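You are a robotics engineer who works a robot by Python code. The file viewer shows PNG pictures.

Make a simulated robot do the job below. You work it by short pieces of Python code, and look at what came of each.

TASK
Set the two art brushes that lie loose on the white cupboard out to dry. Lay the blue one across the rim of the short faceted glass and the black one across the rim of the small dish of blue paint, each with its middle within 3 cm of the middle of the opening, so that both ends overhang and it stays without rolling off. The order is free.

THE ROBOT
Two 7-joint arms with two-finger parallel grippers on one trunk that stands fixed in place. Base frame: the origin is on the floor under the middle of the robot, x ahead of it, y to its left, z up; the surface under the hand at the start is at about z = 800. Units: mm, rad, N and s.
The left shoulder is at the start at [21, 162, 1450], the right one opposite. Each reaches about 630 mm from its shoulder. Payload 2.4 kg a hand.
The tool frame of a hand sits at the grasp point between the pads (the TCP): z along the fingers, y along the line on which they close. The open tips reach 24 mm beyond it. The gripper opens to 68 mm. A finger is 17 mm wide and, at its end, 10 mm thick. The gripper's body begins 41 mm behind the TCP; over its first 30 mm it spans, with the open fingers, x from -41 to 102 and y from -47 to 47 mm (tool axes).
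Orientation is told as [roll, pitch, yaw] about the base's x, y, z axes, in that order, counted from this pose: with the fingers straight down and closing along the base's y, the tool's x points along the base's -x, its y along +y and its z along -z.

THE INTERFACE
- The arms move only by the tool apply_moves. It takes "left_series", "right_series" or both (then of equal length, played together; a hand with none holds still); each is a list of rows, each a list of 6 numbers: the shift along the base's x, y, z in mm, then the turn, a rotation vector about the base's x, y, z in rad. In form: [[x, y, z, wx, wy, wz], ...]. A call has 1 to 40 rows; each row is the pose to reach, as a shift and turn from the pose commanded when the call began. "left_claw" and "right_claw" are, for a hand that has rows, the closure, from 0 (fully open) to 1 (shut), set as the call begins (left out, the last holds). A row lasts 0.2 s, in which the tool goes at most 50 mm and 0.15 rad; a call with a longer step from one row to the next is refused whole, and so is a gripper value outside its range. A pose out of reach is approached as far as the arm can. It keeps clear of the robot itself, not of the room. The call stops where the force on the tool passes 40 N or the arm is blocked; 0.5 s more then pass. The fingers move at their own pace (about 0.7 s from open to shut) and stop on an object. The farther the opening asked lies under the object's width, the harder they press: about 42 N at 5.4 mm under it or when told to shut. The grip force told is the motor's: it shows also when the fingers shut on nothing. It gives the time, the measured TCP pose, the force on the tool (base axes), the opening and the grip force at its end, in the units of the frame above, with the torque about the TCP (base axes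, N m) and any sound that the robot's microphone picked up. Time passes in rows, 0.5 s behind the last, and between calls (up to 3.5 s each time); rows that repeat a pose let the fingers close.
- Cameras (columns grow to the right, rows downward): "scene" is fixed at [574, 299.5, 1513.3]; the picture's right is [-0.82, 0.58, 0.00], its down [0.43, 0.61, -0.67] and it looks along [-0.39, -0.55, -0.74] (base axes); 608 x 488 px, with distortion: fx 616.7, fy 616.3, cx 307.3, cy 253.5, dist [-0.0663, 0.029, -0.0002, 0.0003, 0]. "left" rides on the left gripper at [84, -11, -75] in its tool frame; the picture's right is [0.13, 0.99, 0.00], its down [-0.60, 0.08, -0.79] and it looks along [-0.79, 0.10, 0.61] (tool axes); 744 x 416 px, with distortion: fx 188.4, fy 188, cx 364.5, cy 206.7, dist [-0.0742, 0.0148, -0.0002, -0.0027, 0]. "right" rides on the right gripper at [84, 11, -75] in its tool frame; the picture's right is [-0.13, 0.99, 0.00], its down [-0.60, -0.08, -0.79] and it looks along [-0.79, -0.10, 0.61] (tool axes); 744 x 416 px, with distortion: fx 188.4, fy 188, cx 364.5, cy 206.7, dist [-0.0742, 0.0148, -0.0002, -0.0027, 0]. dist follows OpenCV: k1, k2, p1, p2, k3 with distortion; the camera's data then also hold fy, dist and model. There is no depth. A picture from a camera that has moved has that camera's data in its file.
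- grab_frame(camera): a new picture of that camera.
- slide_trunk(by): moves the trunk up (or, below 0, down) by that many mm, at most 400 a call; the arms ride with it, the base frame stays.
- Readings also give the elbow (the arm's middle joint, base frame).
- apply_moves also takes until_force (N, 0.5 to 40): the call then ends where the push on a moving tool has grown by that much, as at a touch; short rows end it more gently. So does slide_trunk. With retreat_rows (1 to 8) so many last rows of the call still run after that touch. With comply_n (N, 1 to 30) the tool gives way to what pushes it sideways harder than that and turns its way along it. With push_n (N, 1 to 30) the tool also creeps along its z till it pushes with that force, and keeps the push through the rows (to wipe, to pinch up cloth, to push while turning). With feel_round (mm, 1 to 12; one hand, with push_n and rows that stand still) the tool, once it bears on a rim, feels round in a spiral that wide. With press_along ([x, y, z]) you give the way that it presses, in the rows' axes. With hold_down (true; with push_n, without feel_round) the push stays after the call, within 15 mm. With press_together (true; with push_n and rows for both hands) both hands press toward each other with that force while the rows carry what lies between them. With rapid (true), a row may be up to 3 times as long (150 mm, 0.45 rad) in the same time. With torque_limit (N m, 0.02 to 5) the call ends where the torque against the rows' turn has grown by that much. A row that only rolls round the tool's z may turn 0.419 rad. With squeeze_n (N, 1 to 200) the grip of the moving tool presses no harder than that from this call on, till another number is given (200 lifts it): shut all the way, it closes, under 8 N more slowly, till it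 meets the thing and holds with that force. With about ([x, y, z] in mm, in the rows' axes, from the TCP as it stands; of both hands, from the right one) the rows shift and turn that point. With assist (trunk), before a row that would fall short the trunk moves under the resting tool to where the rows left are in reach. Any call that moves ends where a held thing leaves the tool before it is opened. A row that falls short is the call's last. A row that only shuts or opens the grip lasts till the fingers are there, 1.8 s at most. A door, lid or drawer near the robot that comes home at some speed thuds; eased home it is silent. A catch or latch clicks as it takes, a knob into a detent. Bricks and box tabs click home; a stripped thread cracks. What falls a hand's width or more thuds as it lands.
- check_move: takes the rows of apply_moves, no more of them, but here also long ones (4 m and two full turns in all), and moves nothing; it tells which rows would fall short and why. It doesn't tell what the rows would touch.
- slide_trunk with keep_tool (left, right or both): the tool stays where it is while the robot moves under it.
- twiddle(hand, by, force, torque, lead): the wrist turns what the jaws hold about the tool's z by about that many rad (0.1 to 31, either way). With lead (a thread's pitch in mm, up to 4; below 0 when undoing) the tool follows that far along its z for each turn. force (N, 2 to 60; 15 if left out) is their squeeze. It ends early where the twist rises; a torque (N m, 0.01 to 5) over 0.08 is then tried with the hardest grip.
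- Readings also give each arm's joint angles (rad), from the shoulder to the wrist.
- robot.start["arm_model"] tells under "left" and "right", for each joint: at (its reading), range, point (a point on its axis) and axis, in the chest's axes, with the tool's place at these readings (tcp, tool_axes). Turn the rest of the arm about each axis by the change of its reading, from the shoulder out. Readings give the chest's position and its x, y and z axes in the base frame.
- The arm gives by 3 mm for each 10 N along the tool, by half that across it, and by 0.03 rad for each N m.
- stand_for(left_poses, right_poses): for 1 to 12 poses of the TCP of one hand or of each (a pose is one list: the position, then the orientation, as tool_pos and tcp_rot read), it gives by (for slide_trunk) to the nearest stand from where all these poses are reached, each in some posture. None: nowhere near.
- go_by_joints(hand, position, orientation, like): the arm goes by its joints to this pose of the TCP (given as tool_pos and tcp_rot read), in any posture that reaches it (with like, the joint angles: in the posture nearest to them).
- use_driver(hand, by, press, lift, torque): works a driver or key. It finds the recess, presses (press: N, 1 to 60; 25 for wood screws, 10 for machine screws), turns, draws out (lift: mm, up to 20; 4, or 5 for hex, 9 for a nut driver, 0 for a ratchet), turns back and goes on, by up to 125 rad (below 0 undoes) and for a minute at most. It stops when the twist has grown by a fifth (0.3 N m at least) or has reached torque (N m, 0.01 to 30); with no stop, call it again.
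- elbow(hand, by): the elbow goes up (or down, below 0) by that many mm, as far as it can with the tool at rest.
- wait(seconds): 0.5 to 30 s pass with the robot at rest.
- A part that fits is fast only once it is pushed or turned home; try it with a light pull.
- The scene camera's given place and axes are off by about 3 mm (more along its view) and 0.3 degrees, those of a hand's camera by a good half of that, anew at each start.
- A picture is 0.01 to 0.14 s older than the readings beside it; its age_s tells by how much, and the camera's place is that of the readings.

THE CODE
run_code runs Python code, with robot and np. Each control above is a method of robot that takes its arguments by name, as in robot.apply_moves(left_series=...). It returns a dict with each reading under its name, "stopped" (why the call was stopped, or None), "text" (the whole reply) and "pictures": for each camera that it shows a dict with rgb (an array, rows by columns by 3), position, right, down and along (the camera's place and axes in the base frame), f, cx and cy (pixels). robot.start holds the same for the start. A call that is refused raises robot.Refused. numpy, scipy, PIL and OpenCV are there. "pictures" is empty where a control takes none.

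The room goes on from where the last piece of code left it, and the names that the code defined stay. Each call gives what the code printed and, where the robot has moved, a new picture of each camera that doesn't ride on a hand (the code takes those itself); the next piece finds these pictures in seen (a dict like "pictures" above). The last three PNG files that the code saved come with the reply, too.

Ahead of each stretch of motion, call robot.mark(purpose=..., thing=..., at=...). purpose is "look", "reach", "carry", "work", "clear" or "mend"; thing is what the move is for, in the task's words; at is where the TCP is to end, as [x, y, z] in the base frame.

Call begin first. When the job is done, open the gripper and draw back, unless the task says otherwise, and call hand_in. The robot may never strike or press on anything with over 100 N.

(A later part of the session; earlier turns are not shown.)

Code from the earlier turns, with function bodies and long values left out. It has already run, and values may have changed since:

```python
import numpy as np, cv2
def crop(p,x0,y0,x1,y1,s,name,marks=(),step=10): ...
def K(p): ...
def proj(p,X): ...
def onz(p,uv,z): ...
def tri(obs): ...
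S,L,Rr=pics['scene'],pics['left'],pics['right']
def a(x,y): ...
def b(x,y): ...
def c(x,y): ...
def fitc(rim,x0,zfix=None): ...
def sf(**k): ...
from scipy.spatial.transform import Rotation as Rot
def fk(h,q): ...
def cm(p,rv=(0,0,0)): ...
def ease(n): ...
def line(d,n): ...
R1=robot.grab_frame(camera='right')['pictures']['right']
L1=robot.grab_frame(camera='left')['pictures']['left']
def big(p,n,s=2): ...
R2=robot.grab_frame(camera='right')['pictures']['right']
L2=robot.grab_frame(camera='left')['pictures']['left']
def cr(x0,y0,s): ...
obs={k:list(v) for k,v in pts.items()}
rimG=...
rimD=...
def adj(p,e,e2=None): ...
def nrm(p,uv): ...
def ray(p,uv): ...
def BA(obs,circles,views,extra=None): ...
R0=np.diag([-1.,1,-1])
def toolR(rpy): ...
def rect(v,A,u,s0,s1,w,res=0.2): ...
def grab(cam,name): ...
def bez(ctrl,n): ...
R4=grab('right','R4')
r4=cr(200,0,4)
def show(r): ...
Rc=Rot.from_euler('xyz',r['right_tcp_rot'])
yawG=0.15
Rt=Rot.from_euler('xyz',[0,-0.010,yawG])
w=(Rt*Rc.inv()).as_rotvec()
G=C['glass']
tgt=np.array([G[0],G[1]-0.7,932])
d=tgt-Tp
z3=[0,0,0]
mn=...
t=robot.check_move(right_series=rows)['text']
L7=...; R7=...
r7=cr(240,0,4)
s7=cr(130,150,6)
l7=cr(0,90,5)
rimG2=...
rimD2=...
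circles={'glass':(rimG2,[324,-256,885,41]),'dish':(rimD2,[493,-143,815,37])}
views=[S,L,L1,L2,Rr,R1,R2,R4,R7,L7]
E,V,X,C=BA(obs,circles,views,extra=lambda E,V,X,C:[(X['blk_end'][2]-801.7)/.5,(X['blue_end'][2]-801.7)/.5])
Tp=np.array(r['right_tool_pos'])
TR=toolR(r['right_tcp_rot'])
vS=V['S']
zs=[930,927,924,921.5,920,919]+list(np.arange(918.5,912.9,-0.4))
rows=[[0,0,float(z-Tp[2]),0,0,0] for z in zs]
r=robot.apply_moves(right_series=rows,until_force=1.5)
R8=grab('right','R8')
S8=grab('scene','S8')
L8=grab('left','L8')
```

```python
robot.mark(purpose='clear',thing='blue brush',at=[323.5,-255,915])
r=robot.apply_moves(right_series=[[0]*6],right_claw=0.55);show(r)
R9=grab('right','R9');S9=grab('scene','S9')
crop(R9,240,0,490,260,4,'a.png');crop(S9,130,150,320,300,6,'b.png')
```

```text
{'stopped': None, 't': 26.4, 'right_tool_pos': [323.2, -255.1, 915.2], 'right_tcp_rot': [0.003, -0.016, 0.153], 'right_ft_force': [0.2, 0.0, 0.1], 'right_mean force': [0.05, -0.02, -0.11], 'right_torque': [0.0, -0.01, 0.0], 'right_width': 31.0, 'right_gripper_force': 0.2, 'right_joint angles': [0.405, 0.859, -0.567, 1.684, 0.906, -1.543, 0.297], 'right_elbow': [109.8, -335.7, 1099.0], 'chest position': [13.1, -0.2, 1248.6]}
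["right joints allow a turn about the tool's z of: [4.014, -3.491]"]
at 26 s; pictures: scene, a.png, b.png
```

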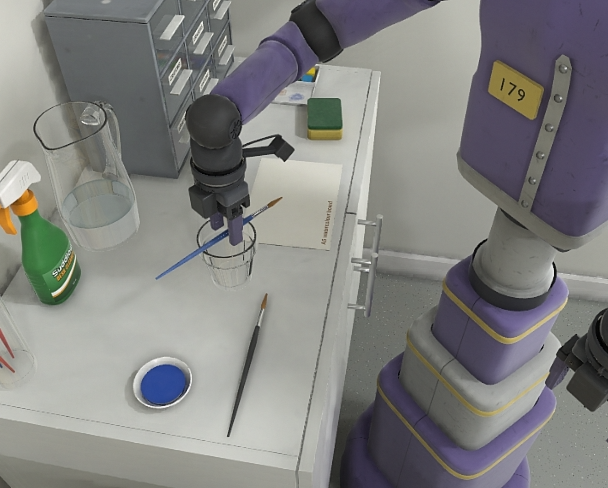

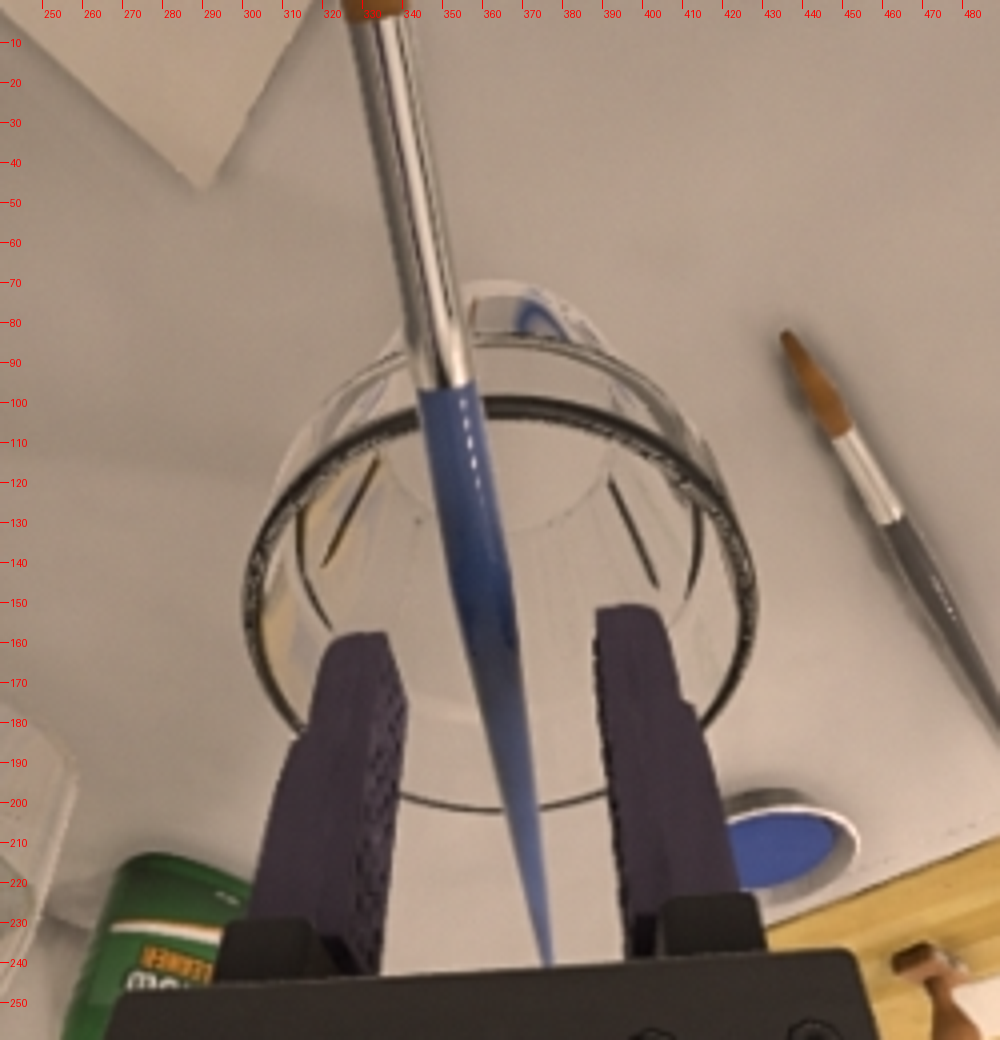

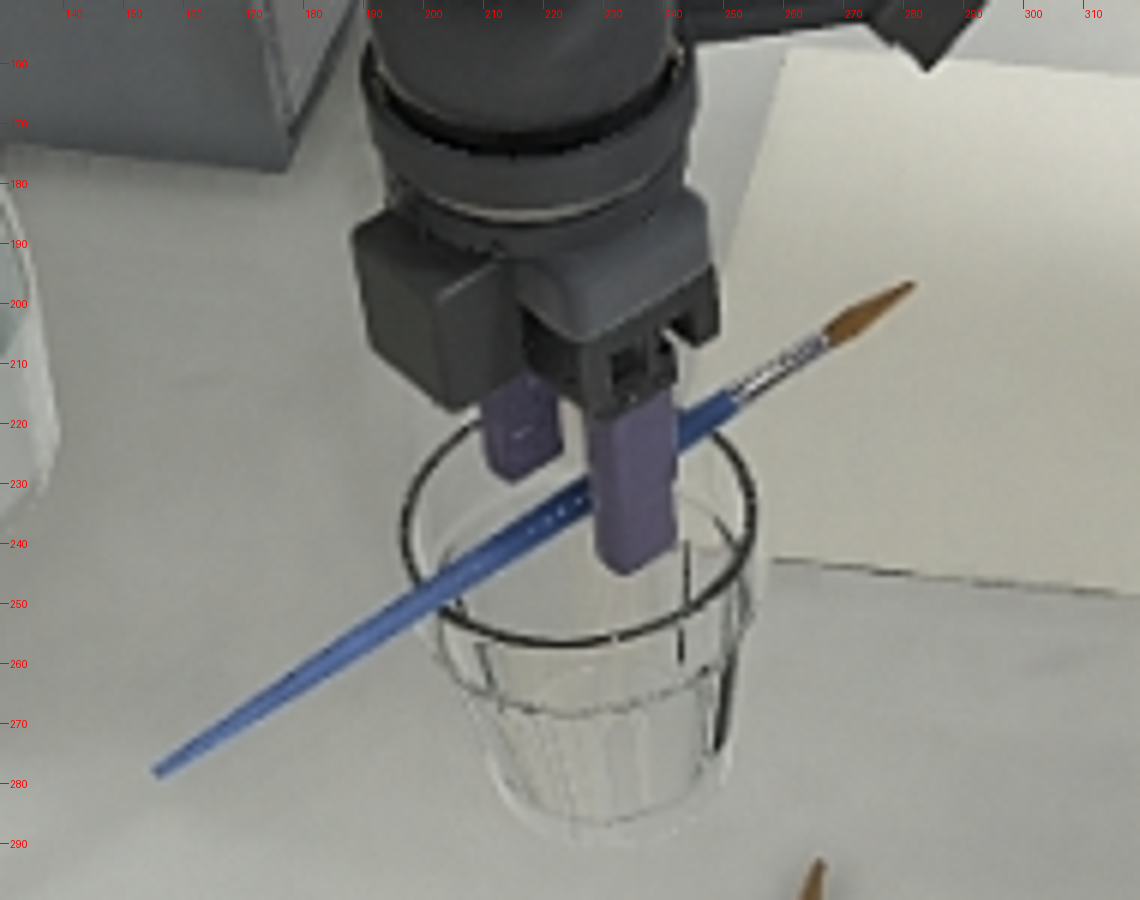

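```python
def box(x,y,z,st=6):
    ax=[np.linspace(a_,b_,max(2,int((b_-a_)/st)+1)) for a_,b_ in (x,y,z)]
    return np.stack(np.meshgrid(*ax),-1).reshape(-1,3)
hand=np.vstack([box((-9,9),(15.5,27),(-41,24)),box((-9,9),(-27,-15.5),(-41,24)),box((-42,42),(-47,47),(-120,-41)),box((40,104),(-12,34),(-110,-55))])
from scipy.spatial import cKDTree
G=C['glass'];th=np.linspace(0,2*np.pi,80)
obst=np.vstack([np.c_[G[0]+42.5*np.cos(th),G[1]+42.5*np.sin(th),np.full(80,z)] for z in range(890,799,-5)]+[np.array([[323.2+s*np.cos(.153),-254.3+s*np.sin(.153),z] for s in range(-108,120,2) for z in (890,894,899)])])
tree=cKDTree(obst)
def clear(rows,r,pts):
    Tp=np.array(r['right_tool_pos']);Rc=Rot.from_euler('xyz',r['right_tcp_rot'])
    return np.array([tree.query(Tp+row[:3]+pts@((Rot.from_rotvec(row[3:])*Rc).as_matrix()@R0).T)[0].min() for row in rows]).round()
uk=X['blk_end']-X['blk_tip'];uk/=np.linalg.norm(uk);yk=np.arctan2(uk[1],uk[0])
gk=X['blk_tip']+uk*110+[0.7,-0.7,0];print(gk,yk)
Tp=np.array(r['right_tool_pos'])
w=(Rot.from_euler('xyz',[0,0,yk])*Rot.from_euler('xyz',r['right_tcp_rot']).inv()).as_rotvec()
d=np.array([gk[0],gk[1],848])-Tp
rows=bez([[0]*6,[0,0,45]+z3,[0,0,65]+z3,[d[0],d[1],55]+list(w),[d[0],d[1],0]+list(w),list(d)+list(w)],17)
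cl=clear(rows,r,hand);print(cl)
t=robot.check_move(right_series=rows+[[d[0],d[1],825-Tp[2]]+list(w)])['text'];print(t)
if 'every row' in t and cl[4:].min()>12:
    robot.mark(purpose='reach',thing='black brush',at=[float(round(gk[0])),float(round(gk[1])),825])
    r=robot.apply_moves(right_series=rows);show(r)
    R10=grab('right','R10');L10=grab('left','L10')
    crop(R10,200,0,460,260,4,'a.png');crop(L10,0,110,280,280,5,'b.png')
```

```text
[ 378.37979278 -116.25957453  804.60454308] 0.7843197199129329
[14. 15. 17. 22. 28. 34. 38. 44. 46. 56. 69. 73. 56. 40. 29. 22. 20.]
every row is in reach
{'stopped': None, 't': 30.9, 'right_tool_pos': [378.4, -116.0, 848.7], 'right_tcp_rot': [0.001, 0.001, 0.78], 'right_ft_force': [-0.3, -0.3, -0.6], 'right_torque': [0.01, 0.01, 0.0], 'right_width': 31.0, 'right_gripper_force': 0.0, 'right_joint angles': [0.71, 0.33, -0.937, 1.11, 0.723, -1.384, -0.201], 'right_elbow': [186.8, -222.4, 1075.1], 'chest position': [14.1, 2.7, 1248.3]}
["right joints allow a turn about the tool's z of: [3.84, -2.967]"]
at 31 s; pictures: scene, a.png, b.png
```

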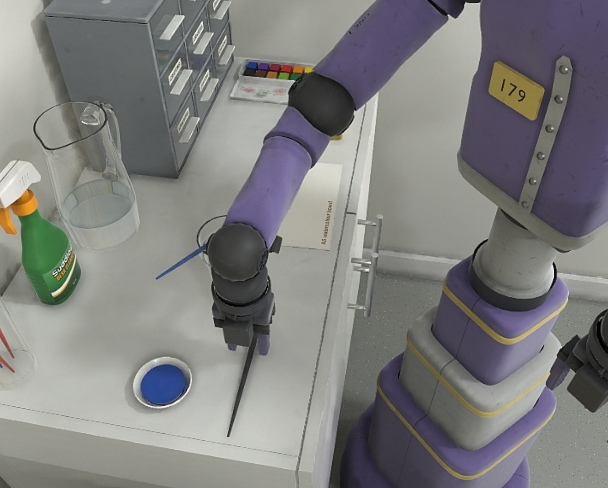

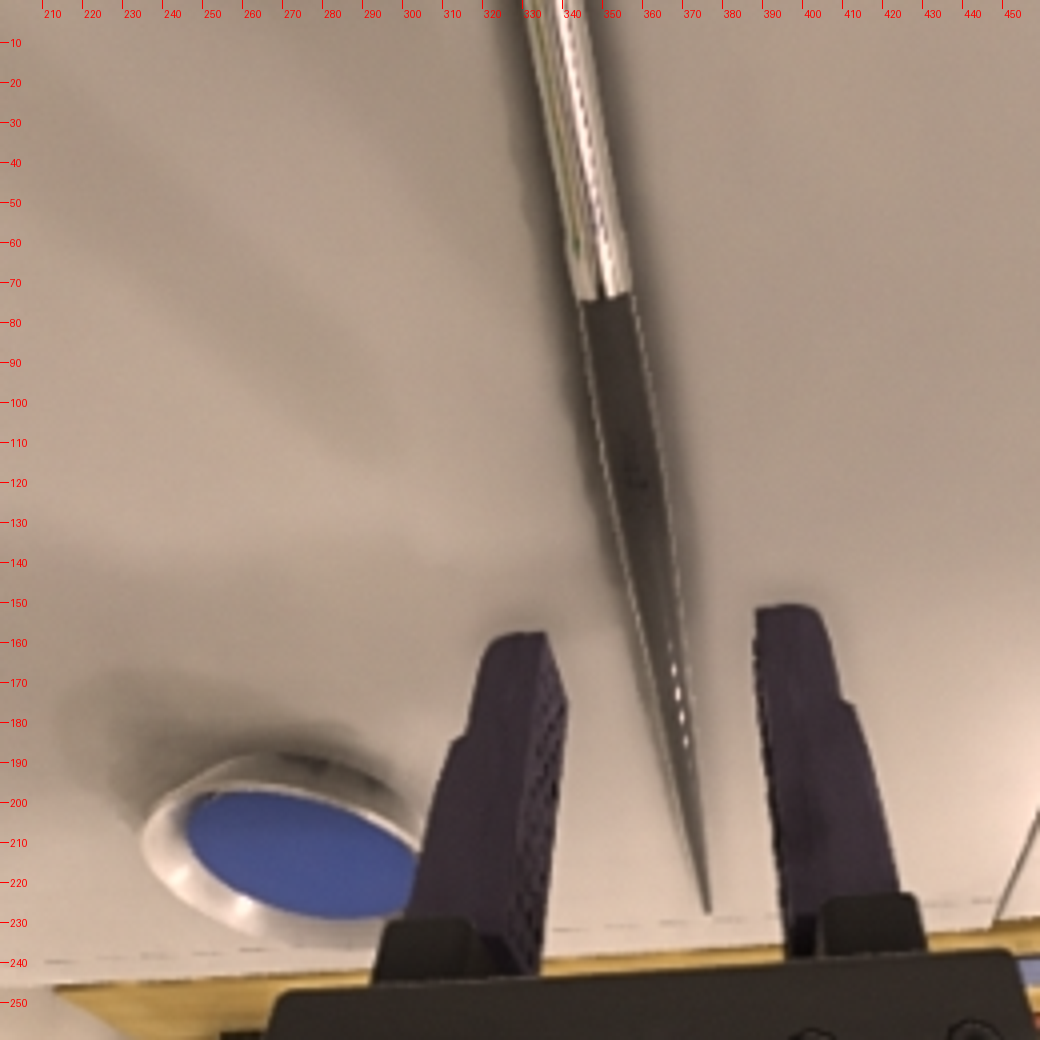

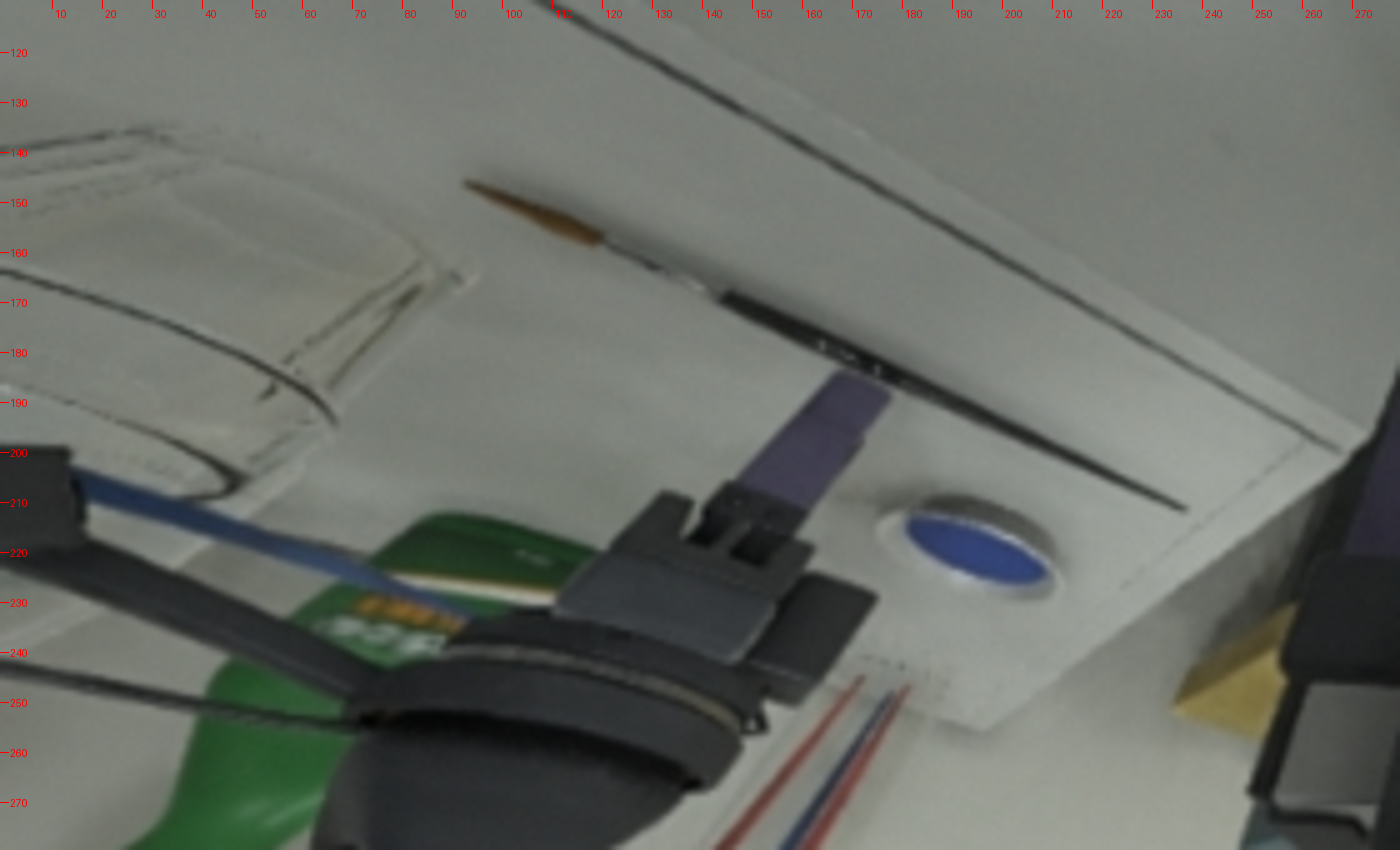

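```python
vR=adj(R10,E['R']);Tp=np.array(r['right_tool_pos']);TR=toolR(r['right_tcp_rot'])
print([((onz(vR,r4(*q_),z)-Tp)@TR).round(1) for q_,z in [((605,298),807.6),((708,914),801.7)]])
r=robot.apply_moves(right_series=line([0,0,825.0-Tp[2],0,0,0],8),until_force=3);show(r)
R11=grab('right','R11');crop(R11,260,0,460,260,4,'a.png')
g_=R11['rgb'].astype(float).mean(-1)
ok=g_[125:135,350:362].mean()<0.6*g_[125:135,385:400].mean();print(ok)
if ok and r['right_tool_pos'][2]<826.5:
    r=robot.apply_moves(right_series=[[0]*6],right_claw=1.0,squeeze_n=10);show(r)
    R12=grab('right','R12');crop(R12,260,0,460,260,4,'b.png')
```

```text
[array([50.2,  0. , 41.2]), array([-116.5,    0.3,   46.9])]
{'stopped': "stopped in row 8 (right hand): the force on the tool changed by as much as was asked; the commanded pose now lies on the row's line, as far along as the tool got", 't': 33.3, 'right_tool_pos': [377.1, -116.2, 824.2], 'right_tcp_rot': [0.001, 0.001, 0.78], 'right_ft_force': [0.0, 0.0, 0.1], 'right_torque': [-0.05, 0.0, 0.03], 'right_width': 31.0, 'right_gripper_force': 0.0, 'right_joint angles': [0.705, 0.276, -0.946, 0.962, 0.709, -1.285, -0.251], 'right_elbow': [189.1, -206.8, 1071.5], 'chest position': [14.1, 2.7, 1248.3]}
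["right joints allow a turn about the tool's z of: [3.84, -2.793]", "stopped in row 8 (right hand): the force on the tool changed by as much as was asked; the commanded pose now lies on the row's line, as far along as the tool got"]
True
{'stopped': None, 't': 35.4, 'right_tool_pos': [379.1, -118.1, 824.1], 'right_tcp_rot': [0.001, 0.006, 0.78], 'right_ft_force': [1.3, -0.4, 0.1], 'right_mean force': [0.01, -0.25, 0.01], 'right_torque': [0.0, -0.04, -0.01], 'right_width': 7.5, 'right_gripper_force': 10.3, 'right_joint angles': [0.71, 0.271, -0.944, 0.948, 0.712, -1.286, -0.258], 'right_elbow': [185.4, -206.9, 1073.0], 'chest position': [14.1, 2.7, 1248.3]}
["right joints allow a turn about the tool's z of: [3.84, -2.793]"]
at 35 s; pictures: scene, a.png, b.png
```

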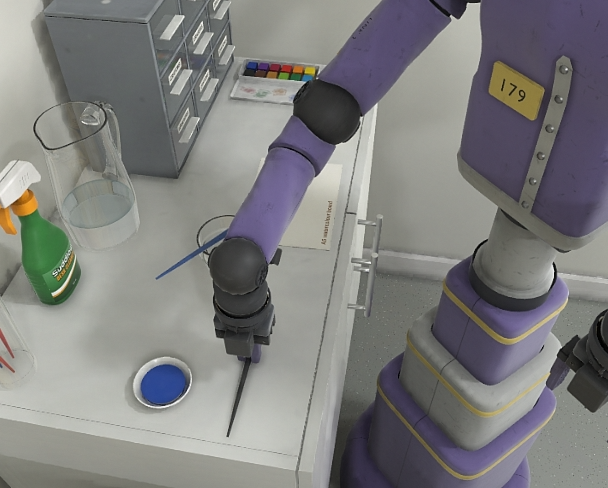

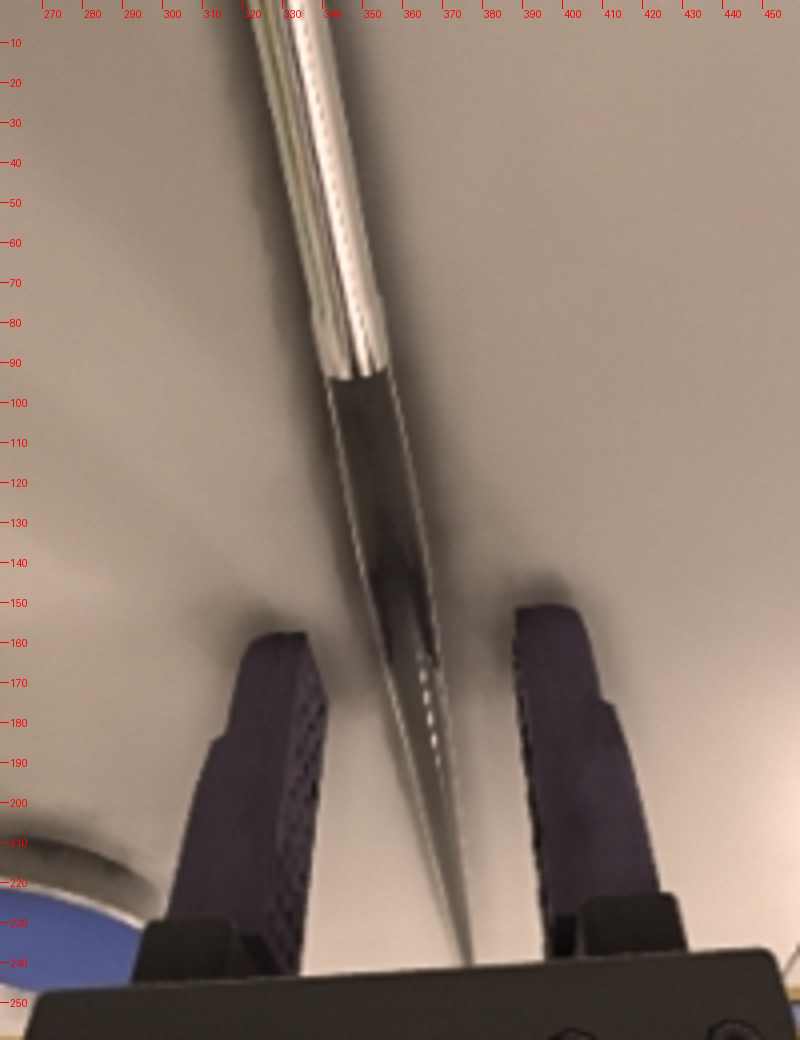

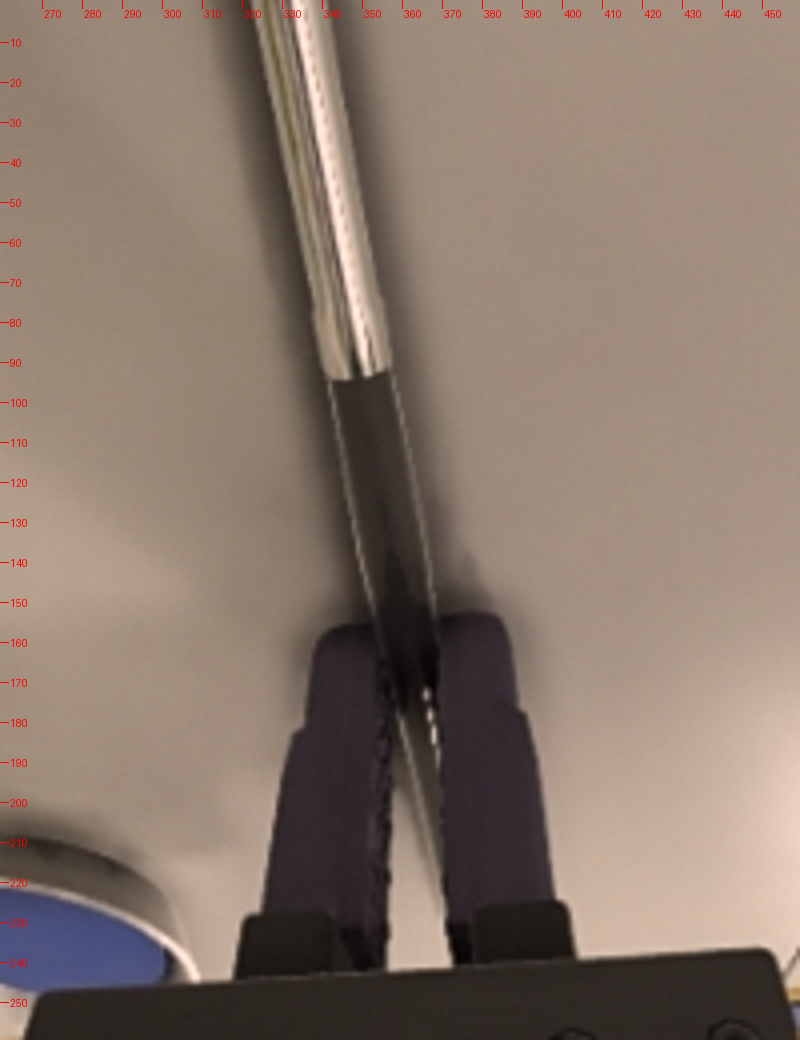

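```python
paint=[(V['S'],a(*q_)) for q_ in [(104,930),(230,821),(329,910),(200,1020),(145,852),(295,843)]]+[(V['R7'],r7(*q_)) for q_ in [(683,825),(770,777),(826,805),(735,858)]]+[(vR,r4(*q_)) for q_ in [(187,830),(255,791),(350,810),(345,919),(250,896)]]
print('paint',fitc(paint,[492,-142,810,30]))
Tp=np.array(r['right_tool_pos'])
yawD=-0.1
w=(Rot.from_euler('xyz',[0,-0.008,yawD])*Rot.from_euler('xyz',r['right_tcp_rot']).inv()).as_rotvec()
d=np.array([450,-134,925])-Tp
rows=bez([[0]*6,[0,0,50]+z3,[25,-3,90]+list(w*.5),list(d)+list(w)],13)
brush=np.array([[s,0,20] for s in range(-116,112,3)])
cl=clear(rows,r,np.vstack([hand,brush]));print(cl)
t=robot.check_move(right_series=rows)['text'];print(t)
print(np.abs(np.diff(np.array(rows),axis=0)).max(0))
print(robot.check_move(right_series=rows+[list(np.array([495,-143,840])-Tp)+list(w)])['text'])
if 'every row' in t and cl.min()>=cl[0]-1 and np.abs(np.diff(np.array(rows),axis=0))[:,5].max()<0.148:
    robot.mark(purpose='carry',thing='black brush',at=[495,-143,840])
    r=robot.apply_moves(right_series=rows);show(r)
    R13=grab('right','R13');crop(R13,240,0,490,260,4,'a.png')
```

```text
paint (array([ 492.6, -141.9,  811. ,   29.1]), array([-0.2,  0.4,  0.2,  0.2,  0.4, -0.3,  0.6, -0.9,  1.7,  0.3,  0.6,
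       -0. , -0.8, -1. , -0.9]))
[14. 14. 17. 26. 30. 37. 46. 56. 66. 77. 78. 76. 76.]
every row is in reach
[1.09955068e+01 2.63175608e+00 1.38960000e+01 5.76738116e-04
 2.09456034e-03 1.31856143e-01]
right hand would fall short: row 14 (row 14: the arm is stretched; short by 70.0 mm and 0.0 rad; the last pose is in reach with the trunk moved by -250.0 mm; with assist the robot looks for a place from which the rows are in reach)
{'stopped': None, 't': 38.3, 'right_tool_pos': [450.4, -131.7, 926.6], 'right_tcp_rot': [-0.008, -0.014, -0.099], 'right_ft_force': [-0.6, -0.3, -0.2], 'right_torque': [0.0, 0.02, -0.01], 'right_width': 7.5, 'right_gripper_force': 9.9, 'right_joint angles': [0.96, 0.19, -0.714, 0.813, 0.641, -1.531, 0.442], 'right_elbow': [229.6, -190.0, 1119.6], 'chest position': [14.6, 2.8, 1248.3]}
["right joints allow a turn about the tool's z of: [2.793, -3.491]"]
at 38 s; pictures: scene, a.png
```

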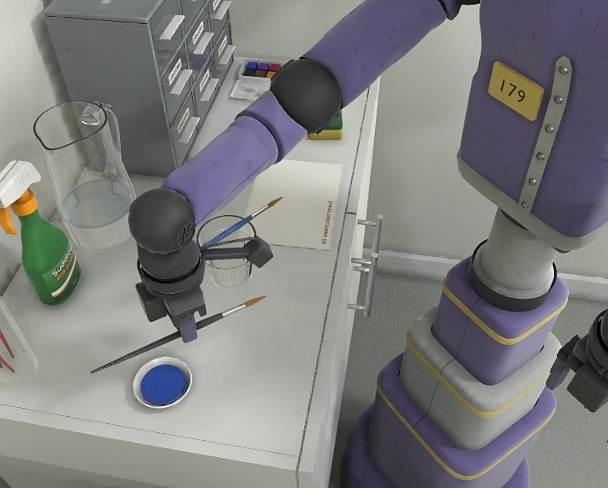

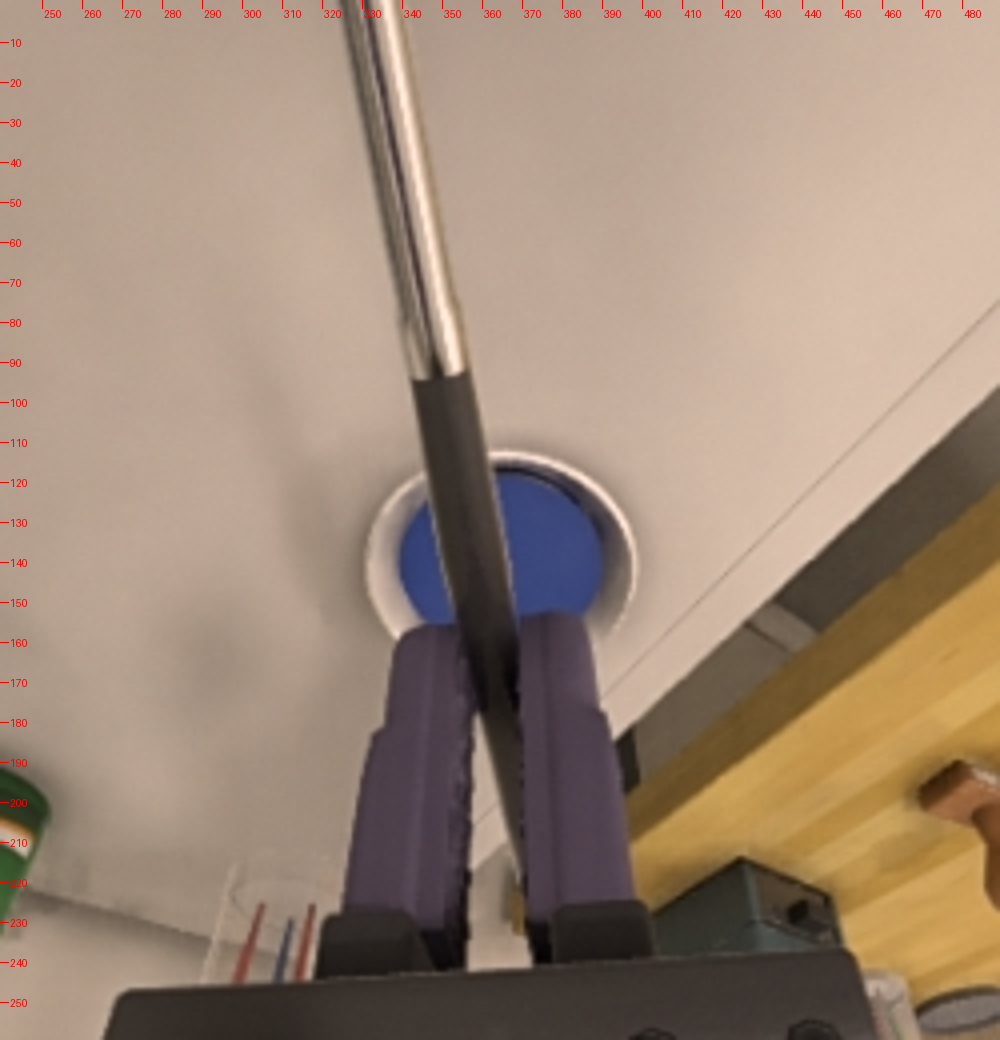

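```python
r=robot.slide_trunk(by=-190,keep_tool='right');print(r['text'])
Tp=np.array(r['right_tool_pos'])
print(robot.check_move(right_series=[list(np.array([495,-143,z])-Tp)+z3 for z in (860,838)])['text'])
L14=grab('left','L14');big(L14,'a.png')
```

```text
t: 41.8
left_tool_pos: [175.6, 221.6, 769.6]
left_tcp_rot: [-0.003, 0.098, -0.003]
left_ft_force: [-0.8, 0.2, 0.1]
left_torque: [0.0, -0.01, 0.0]
left_width: 67.8
left_gripper_force: 0.1
left_joint angles: [0.063, 1.422, -0.611, 2.529, 0.998, -1.374, 1.063]
left_elbow: [72.0, 397.4, 1004.5]
right_tool_pos: [450.0, -130.8, 926.3]
right_tcp_rot: [-0.008, -0.014, -0.097]
right_ft_force: [0.1, -0.5, 0.0]
right_torque: [0.0, 0.01, -0.01]
right_width: 7.5
right_gripper_force: 9.5
right_joint angles: [1.398, 0.428, -0.857, 1.339, 1.1, -2.032, 0.787]
right_elbow: [273.7, -244.8, 1003.8]
trunk travel left (down, up): [-272.0, 578.0]
chest position: [36.5, 0.2, 1058.7]
chest axes: [[0.9906, -0.0001, -0.1367], [0.0, 1.0, -0.0009], [0.1367, 0.0009, 0.9906]]
every row is in reach
at 42 s; pictures: scene, a.png
```

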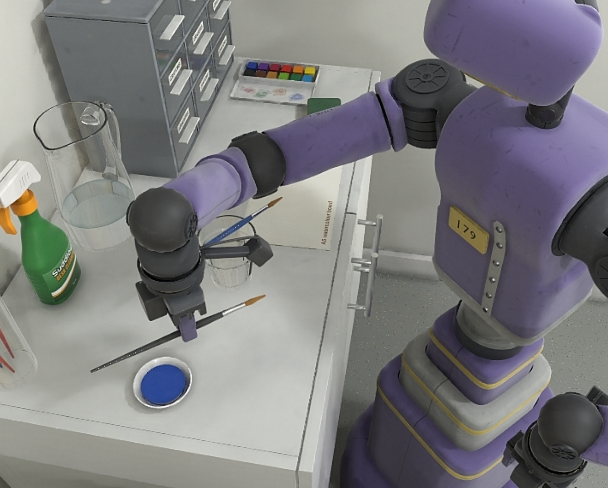

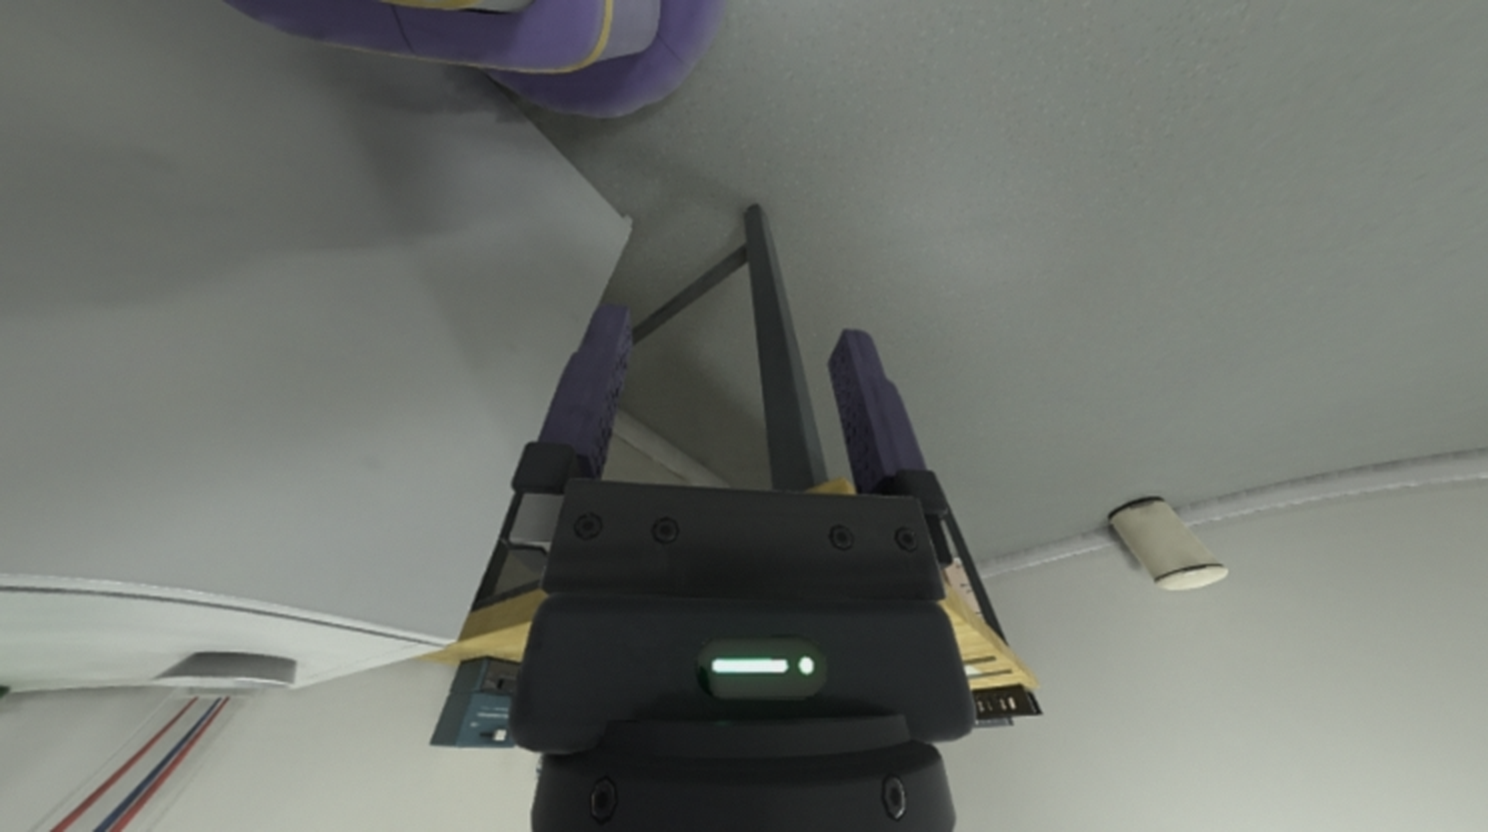

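```python
d=np.array([494.5,-142.5,853])-Tp
rows=bez([[0]*6,[d[0]*.8,d[1]*.8,d[2]*.4]+z3,list(d)+z3],9)
r=robot.apply_moves(right_series=rows);show(r)
R15=grab('right','R15');S15=grab('scene','S15');L15=grab('left','L15')
crop(R15,240,0,490,260,4,'a.png');crop(S15,50,310,260,450,6,'b.png');crop(L15,0,290,230,400,6,'c.png')
```

```text
{'stopped': None, 't': 44.5, 'right_tool_pos': [494.7, -142.8, 853.1], 'right_tcp_rot': [-0.003, -0.016, -0.098], 'right_ft_force': [0.4, 1.5, -0.3], 'right_torque': [-0.01, -0.03, -0.03], 'right_width': 7.5, 'right_gripper_force': 9.7, 'right_joint angles': [1.422, 0.347, -1.077, 0.915, 1.107, -1.691, 0.565], 'right_elbow': [279.4, -219.8, 1002.8], 'chest position': [36.9, 0.3, 1058.2]}
["right joints allow a turn about the tool's z of: [2.618, -3.491]"]
at 45 s; pictures: scene, a.png, b.png, c.png
```

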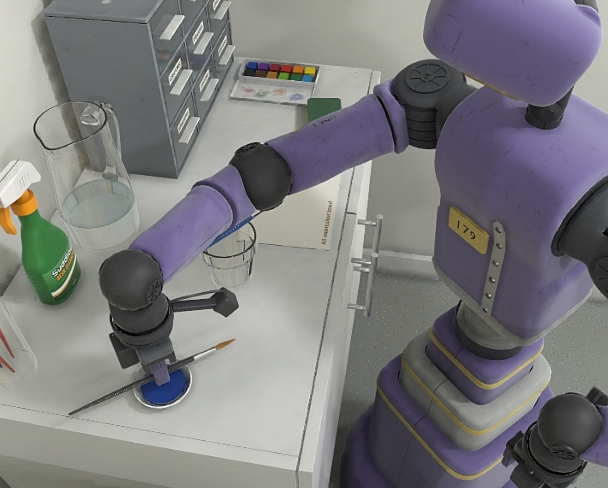

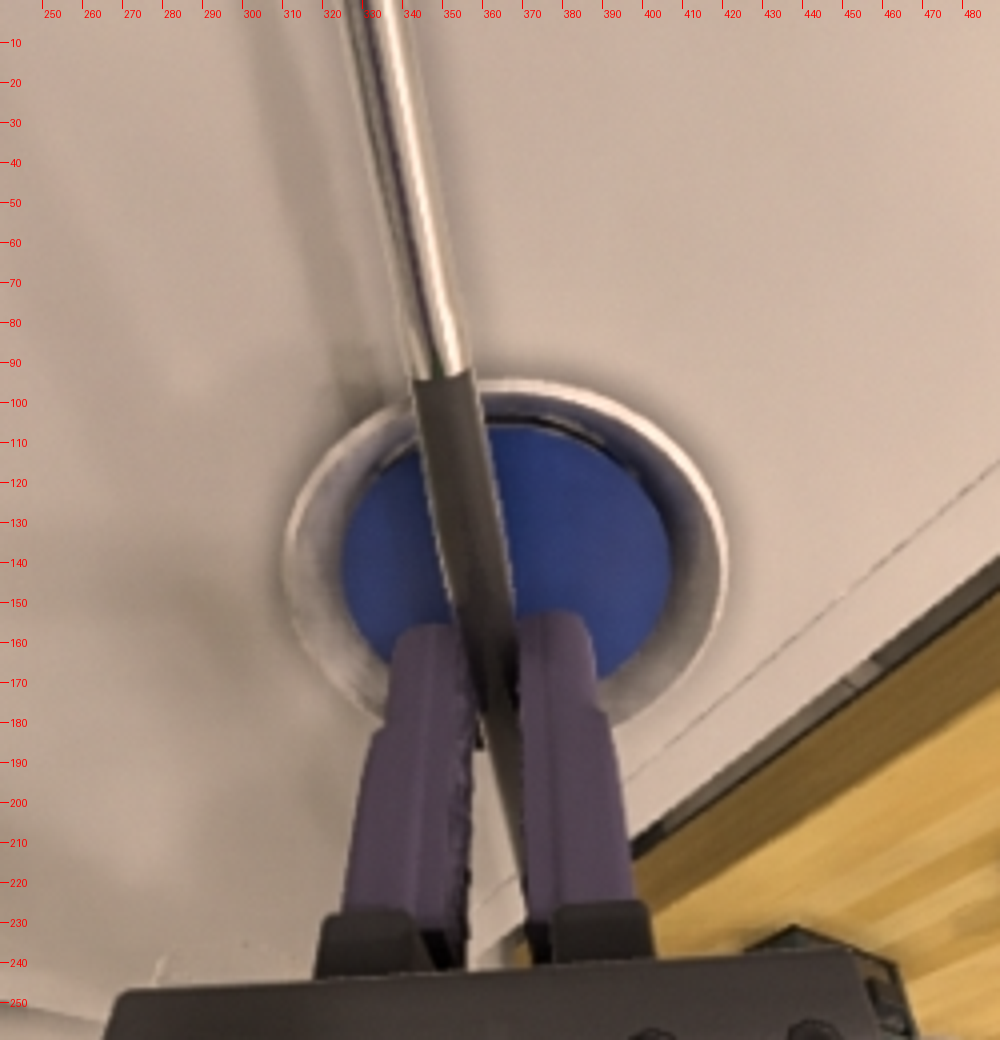

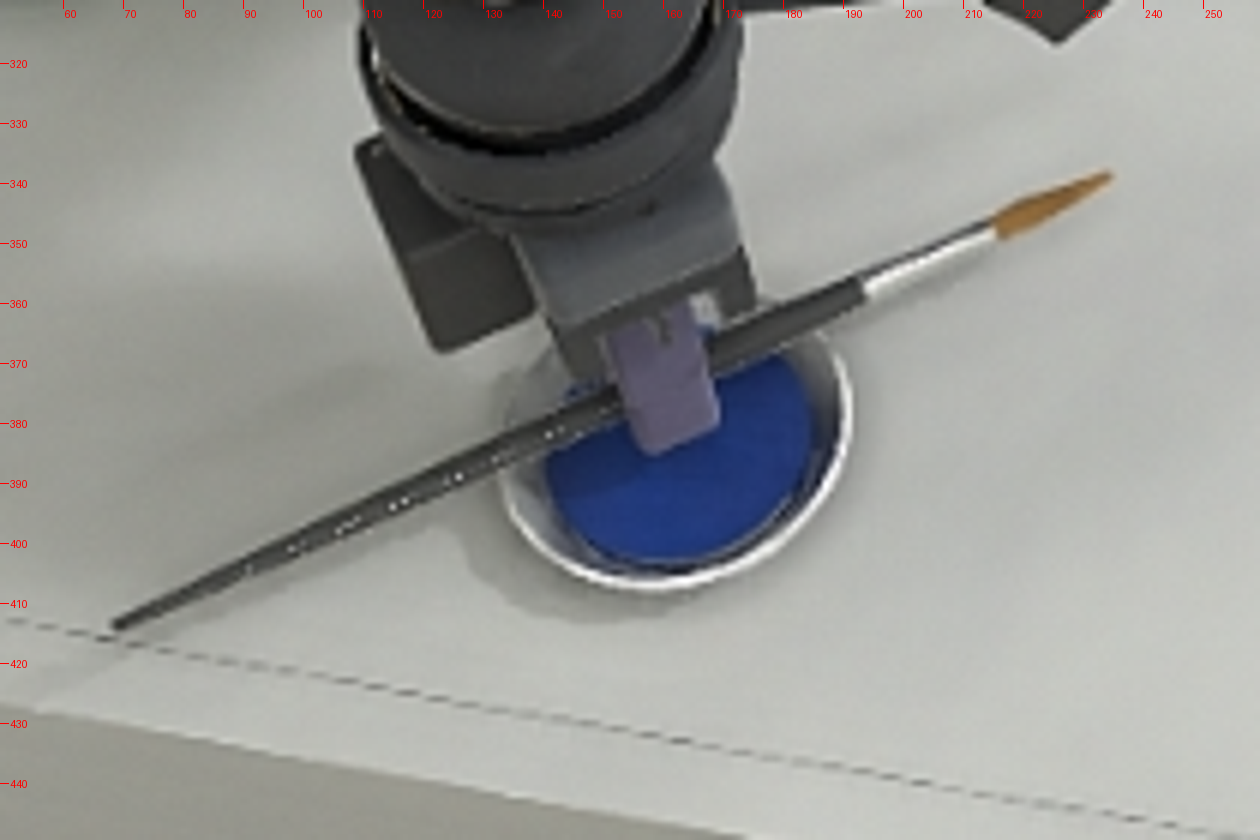

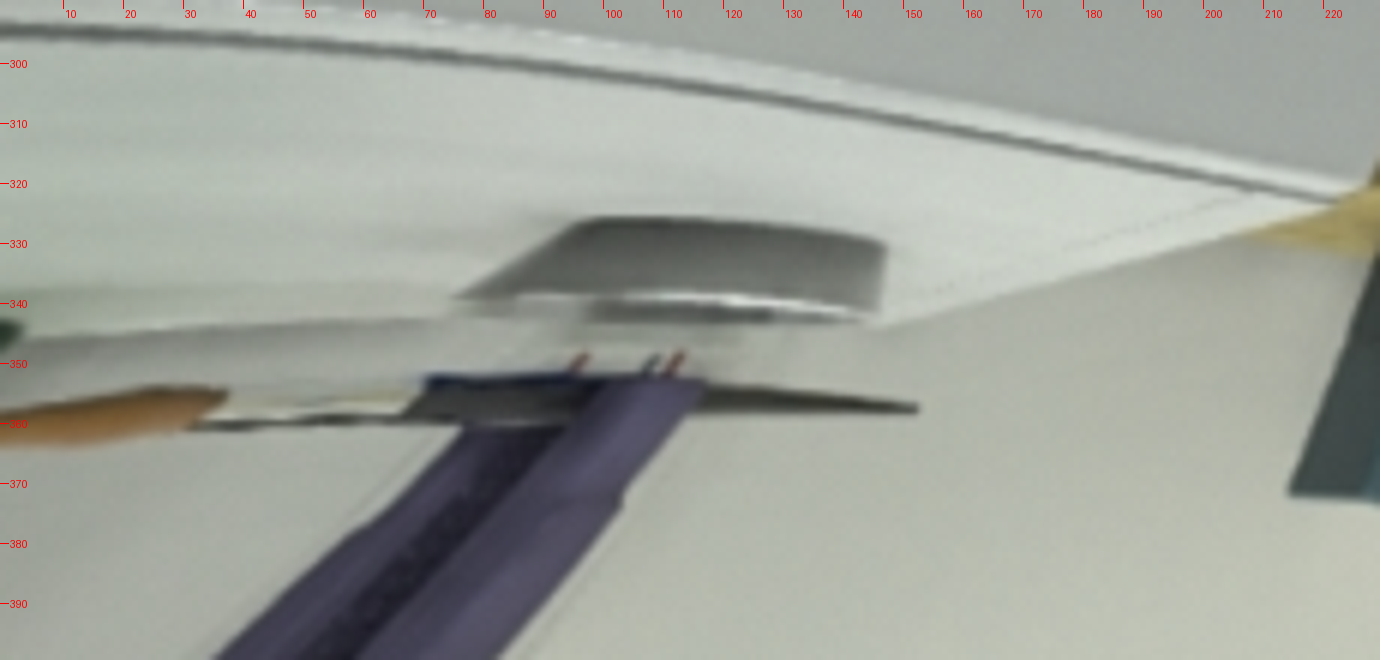

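```python
Tp=np.array(r['right_tool_pos'])
zs=[851.5,849,846.5,844.5,843.2]+list(np.arange(842.5,837.5,-0.4))
rows=[[0,0.7*min(1,(i+1)/3),float(z-Tp[2]),0,0,0] for i,z in enumerate(zs)]
r=robot.apply_moves(right_series=rows,until_force=1.5);show(r)
R16=grab('right','R16');S16=grab('scene','S16');L16=grab('left','L16')
crop(R16,240,0,490,260,4,'a.png');crop(S16,50,310,260,450,6,'b.png');crop(L16,0,290,230,400,6,'c.png')
```

```text
{'stopped': "stopped in row 9 (right hand): the force on the tool changed by as much as was asked; the commanded pose now lies on the row's line, as far along as the tool got", 't': 46.8, 'right_tool_pos': [493.8, -141.9, 841.7], 'right_tcp_rot': [-0.003, -0.014, -0.096], 'right_ft_force': [-0.3, 1.0, 1.2], 'right_torque': [-0.01, 0.05, 0.0], 'right_width': 7.5, 'right_gripper_force': 10.2, 'right_joint angles': [1.401, 0.339, -1.082, 0.892, 1.096, -1.66, 0.553], 'right_elbow': [277.6, -223.3, 997.2], 'chest position': [36.6, 0.4, 1058.2]}
["right joints allow a turn about the tool's z of: [2.618, -3.491]", "stopped in row 9 (right hand): the force on the tool changed by as much as was asked; the commanded pose now lies on the row's line, as far along as the tool got"]
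at 47 s; pictures: scene, a.png, b.png, c.png
```

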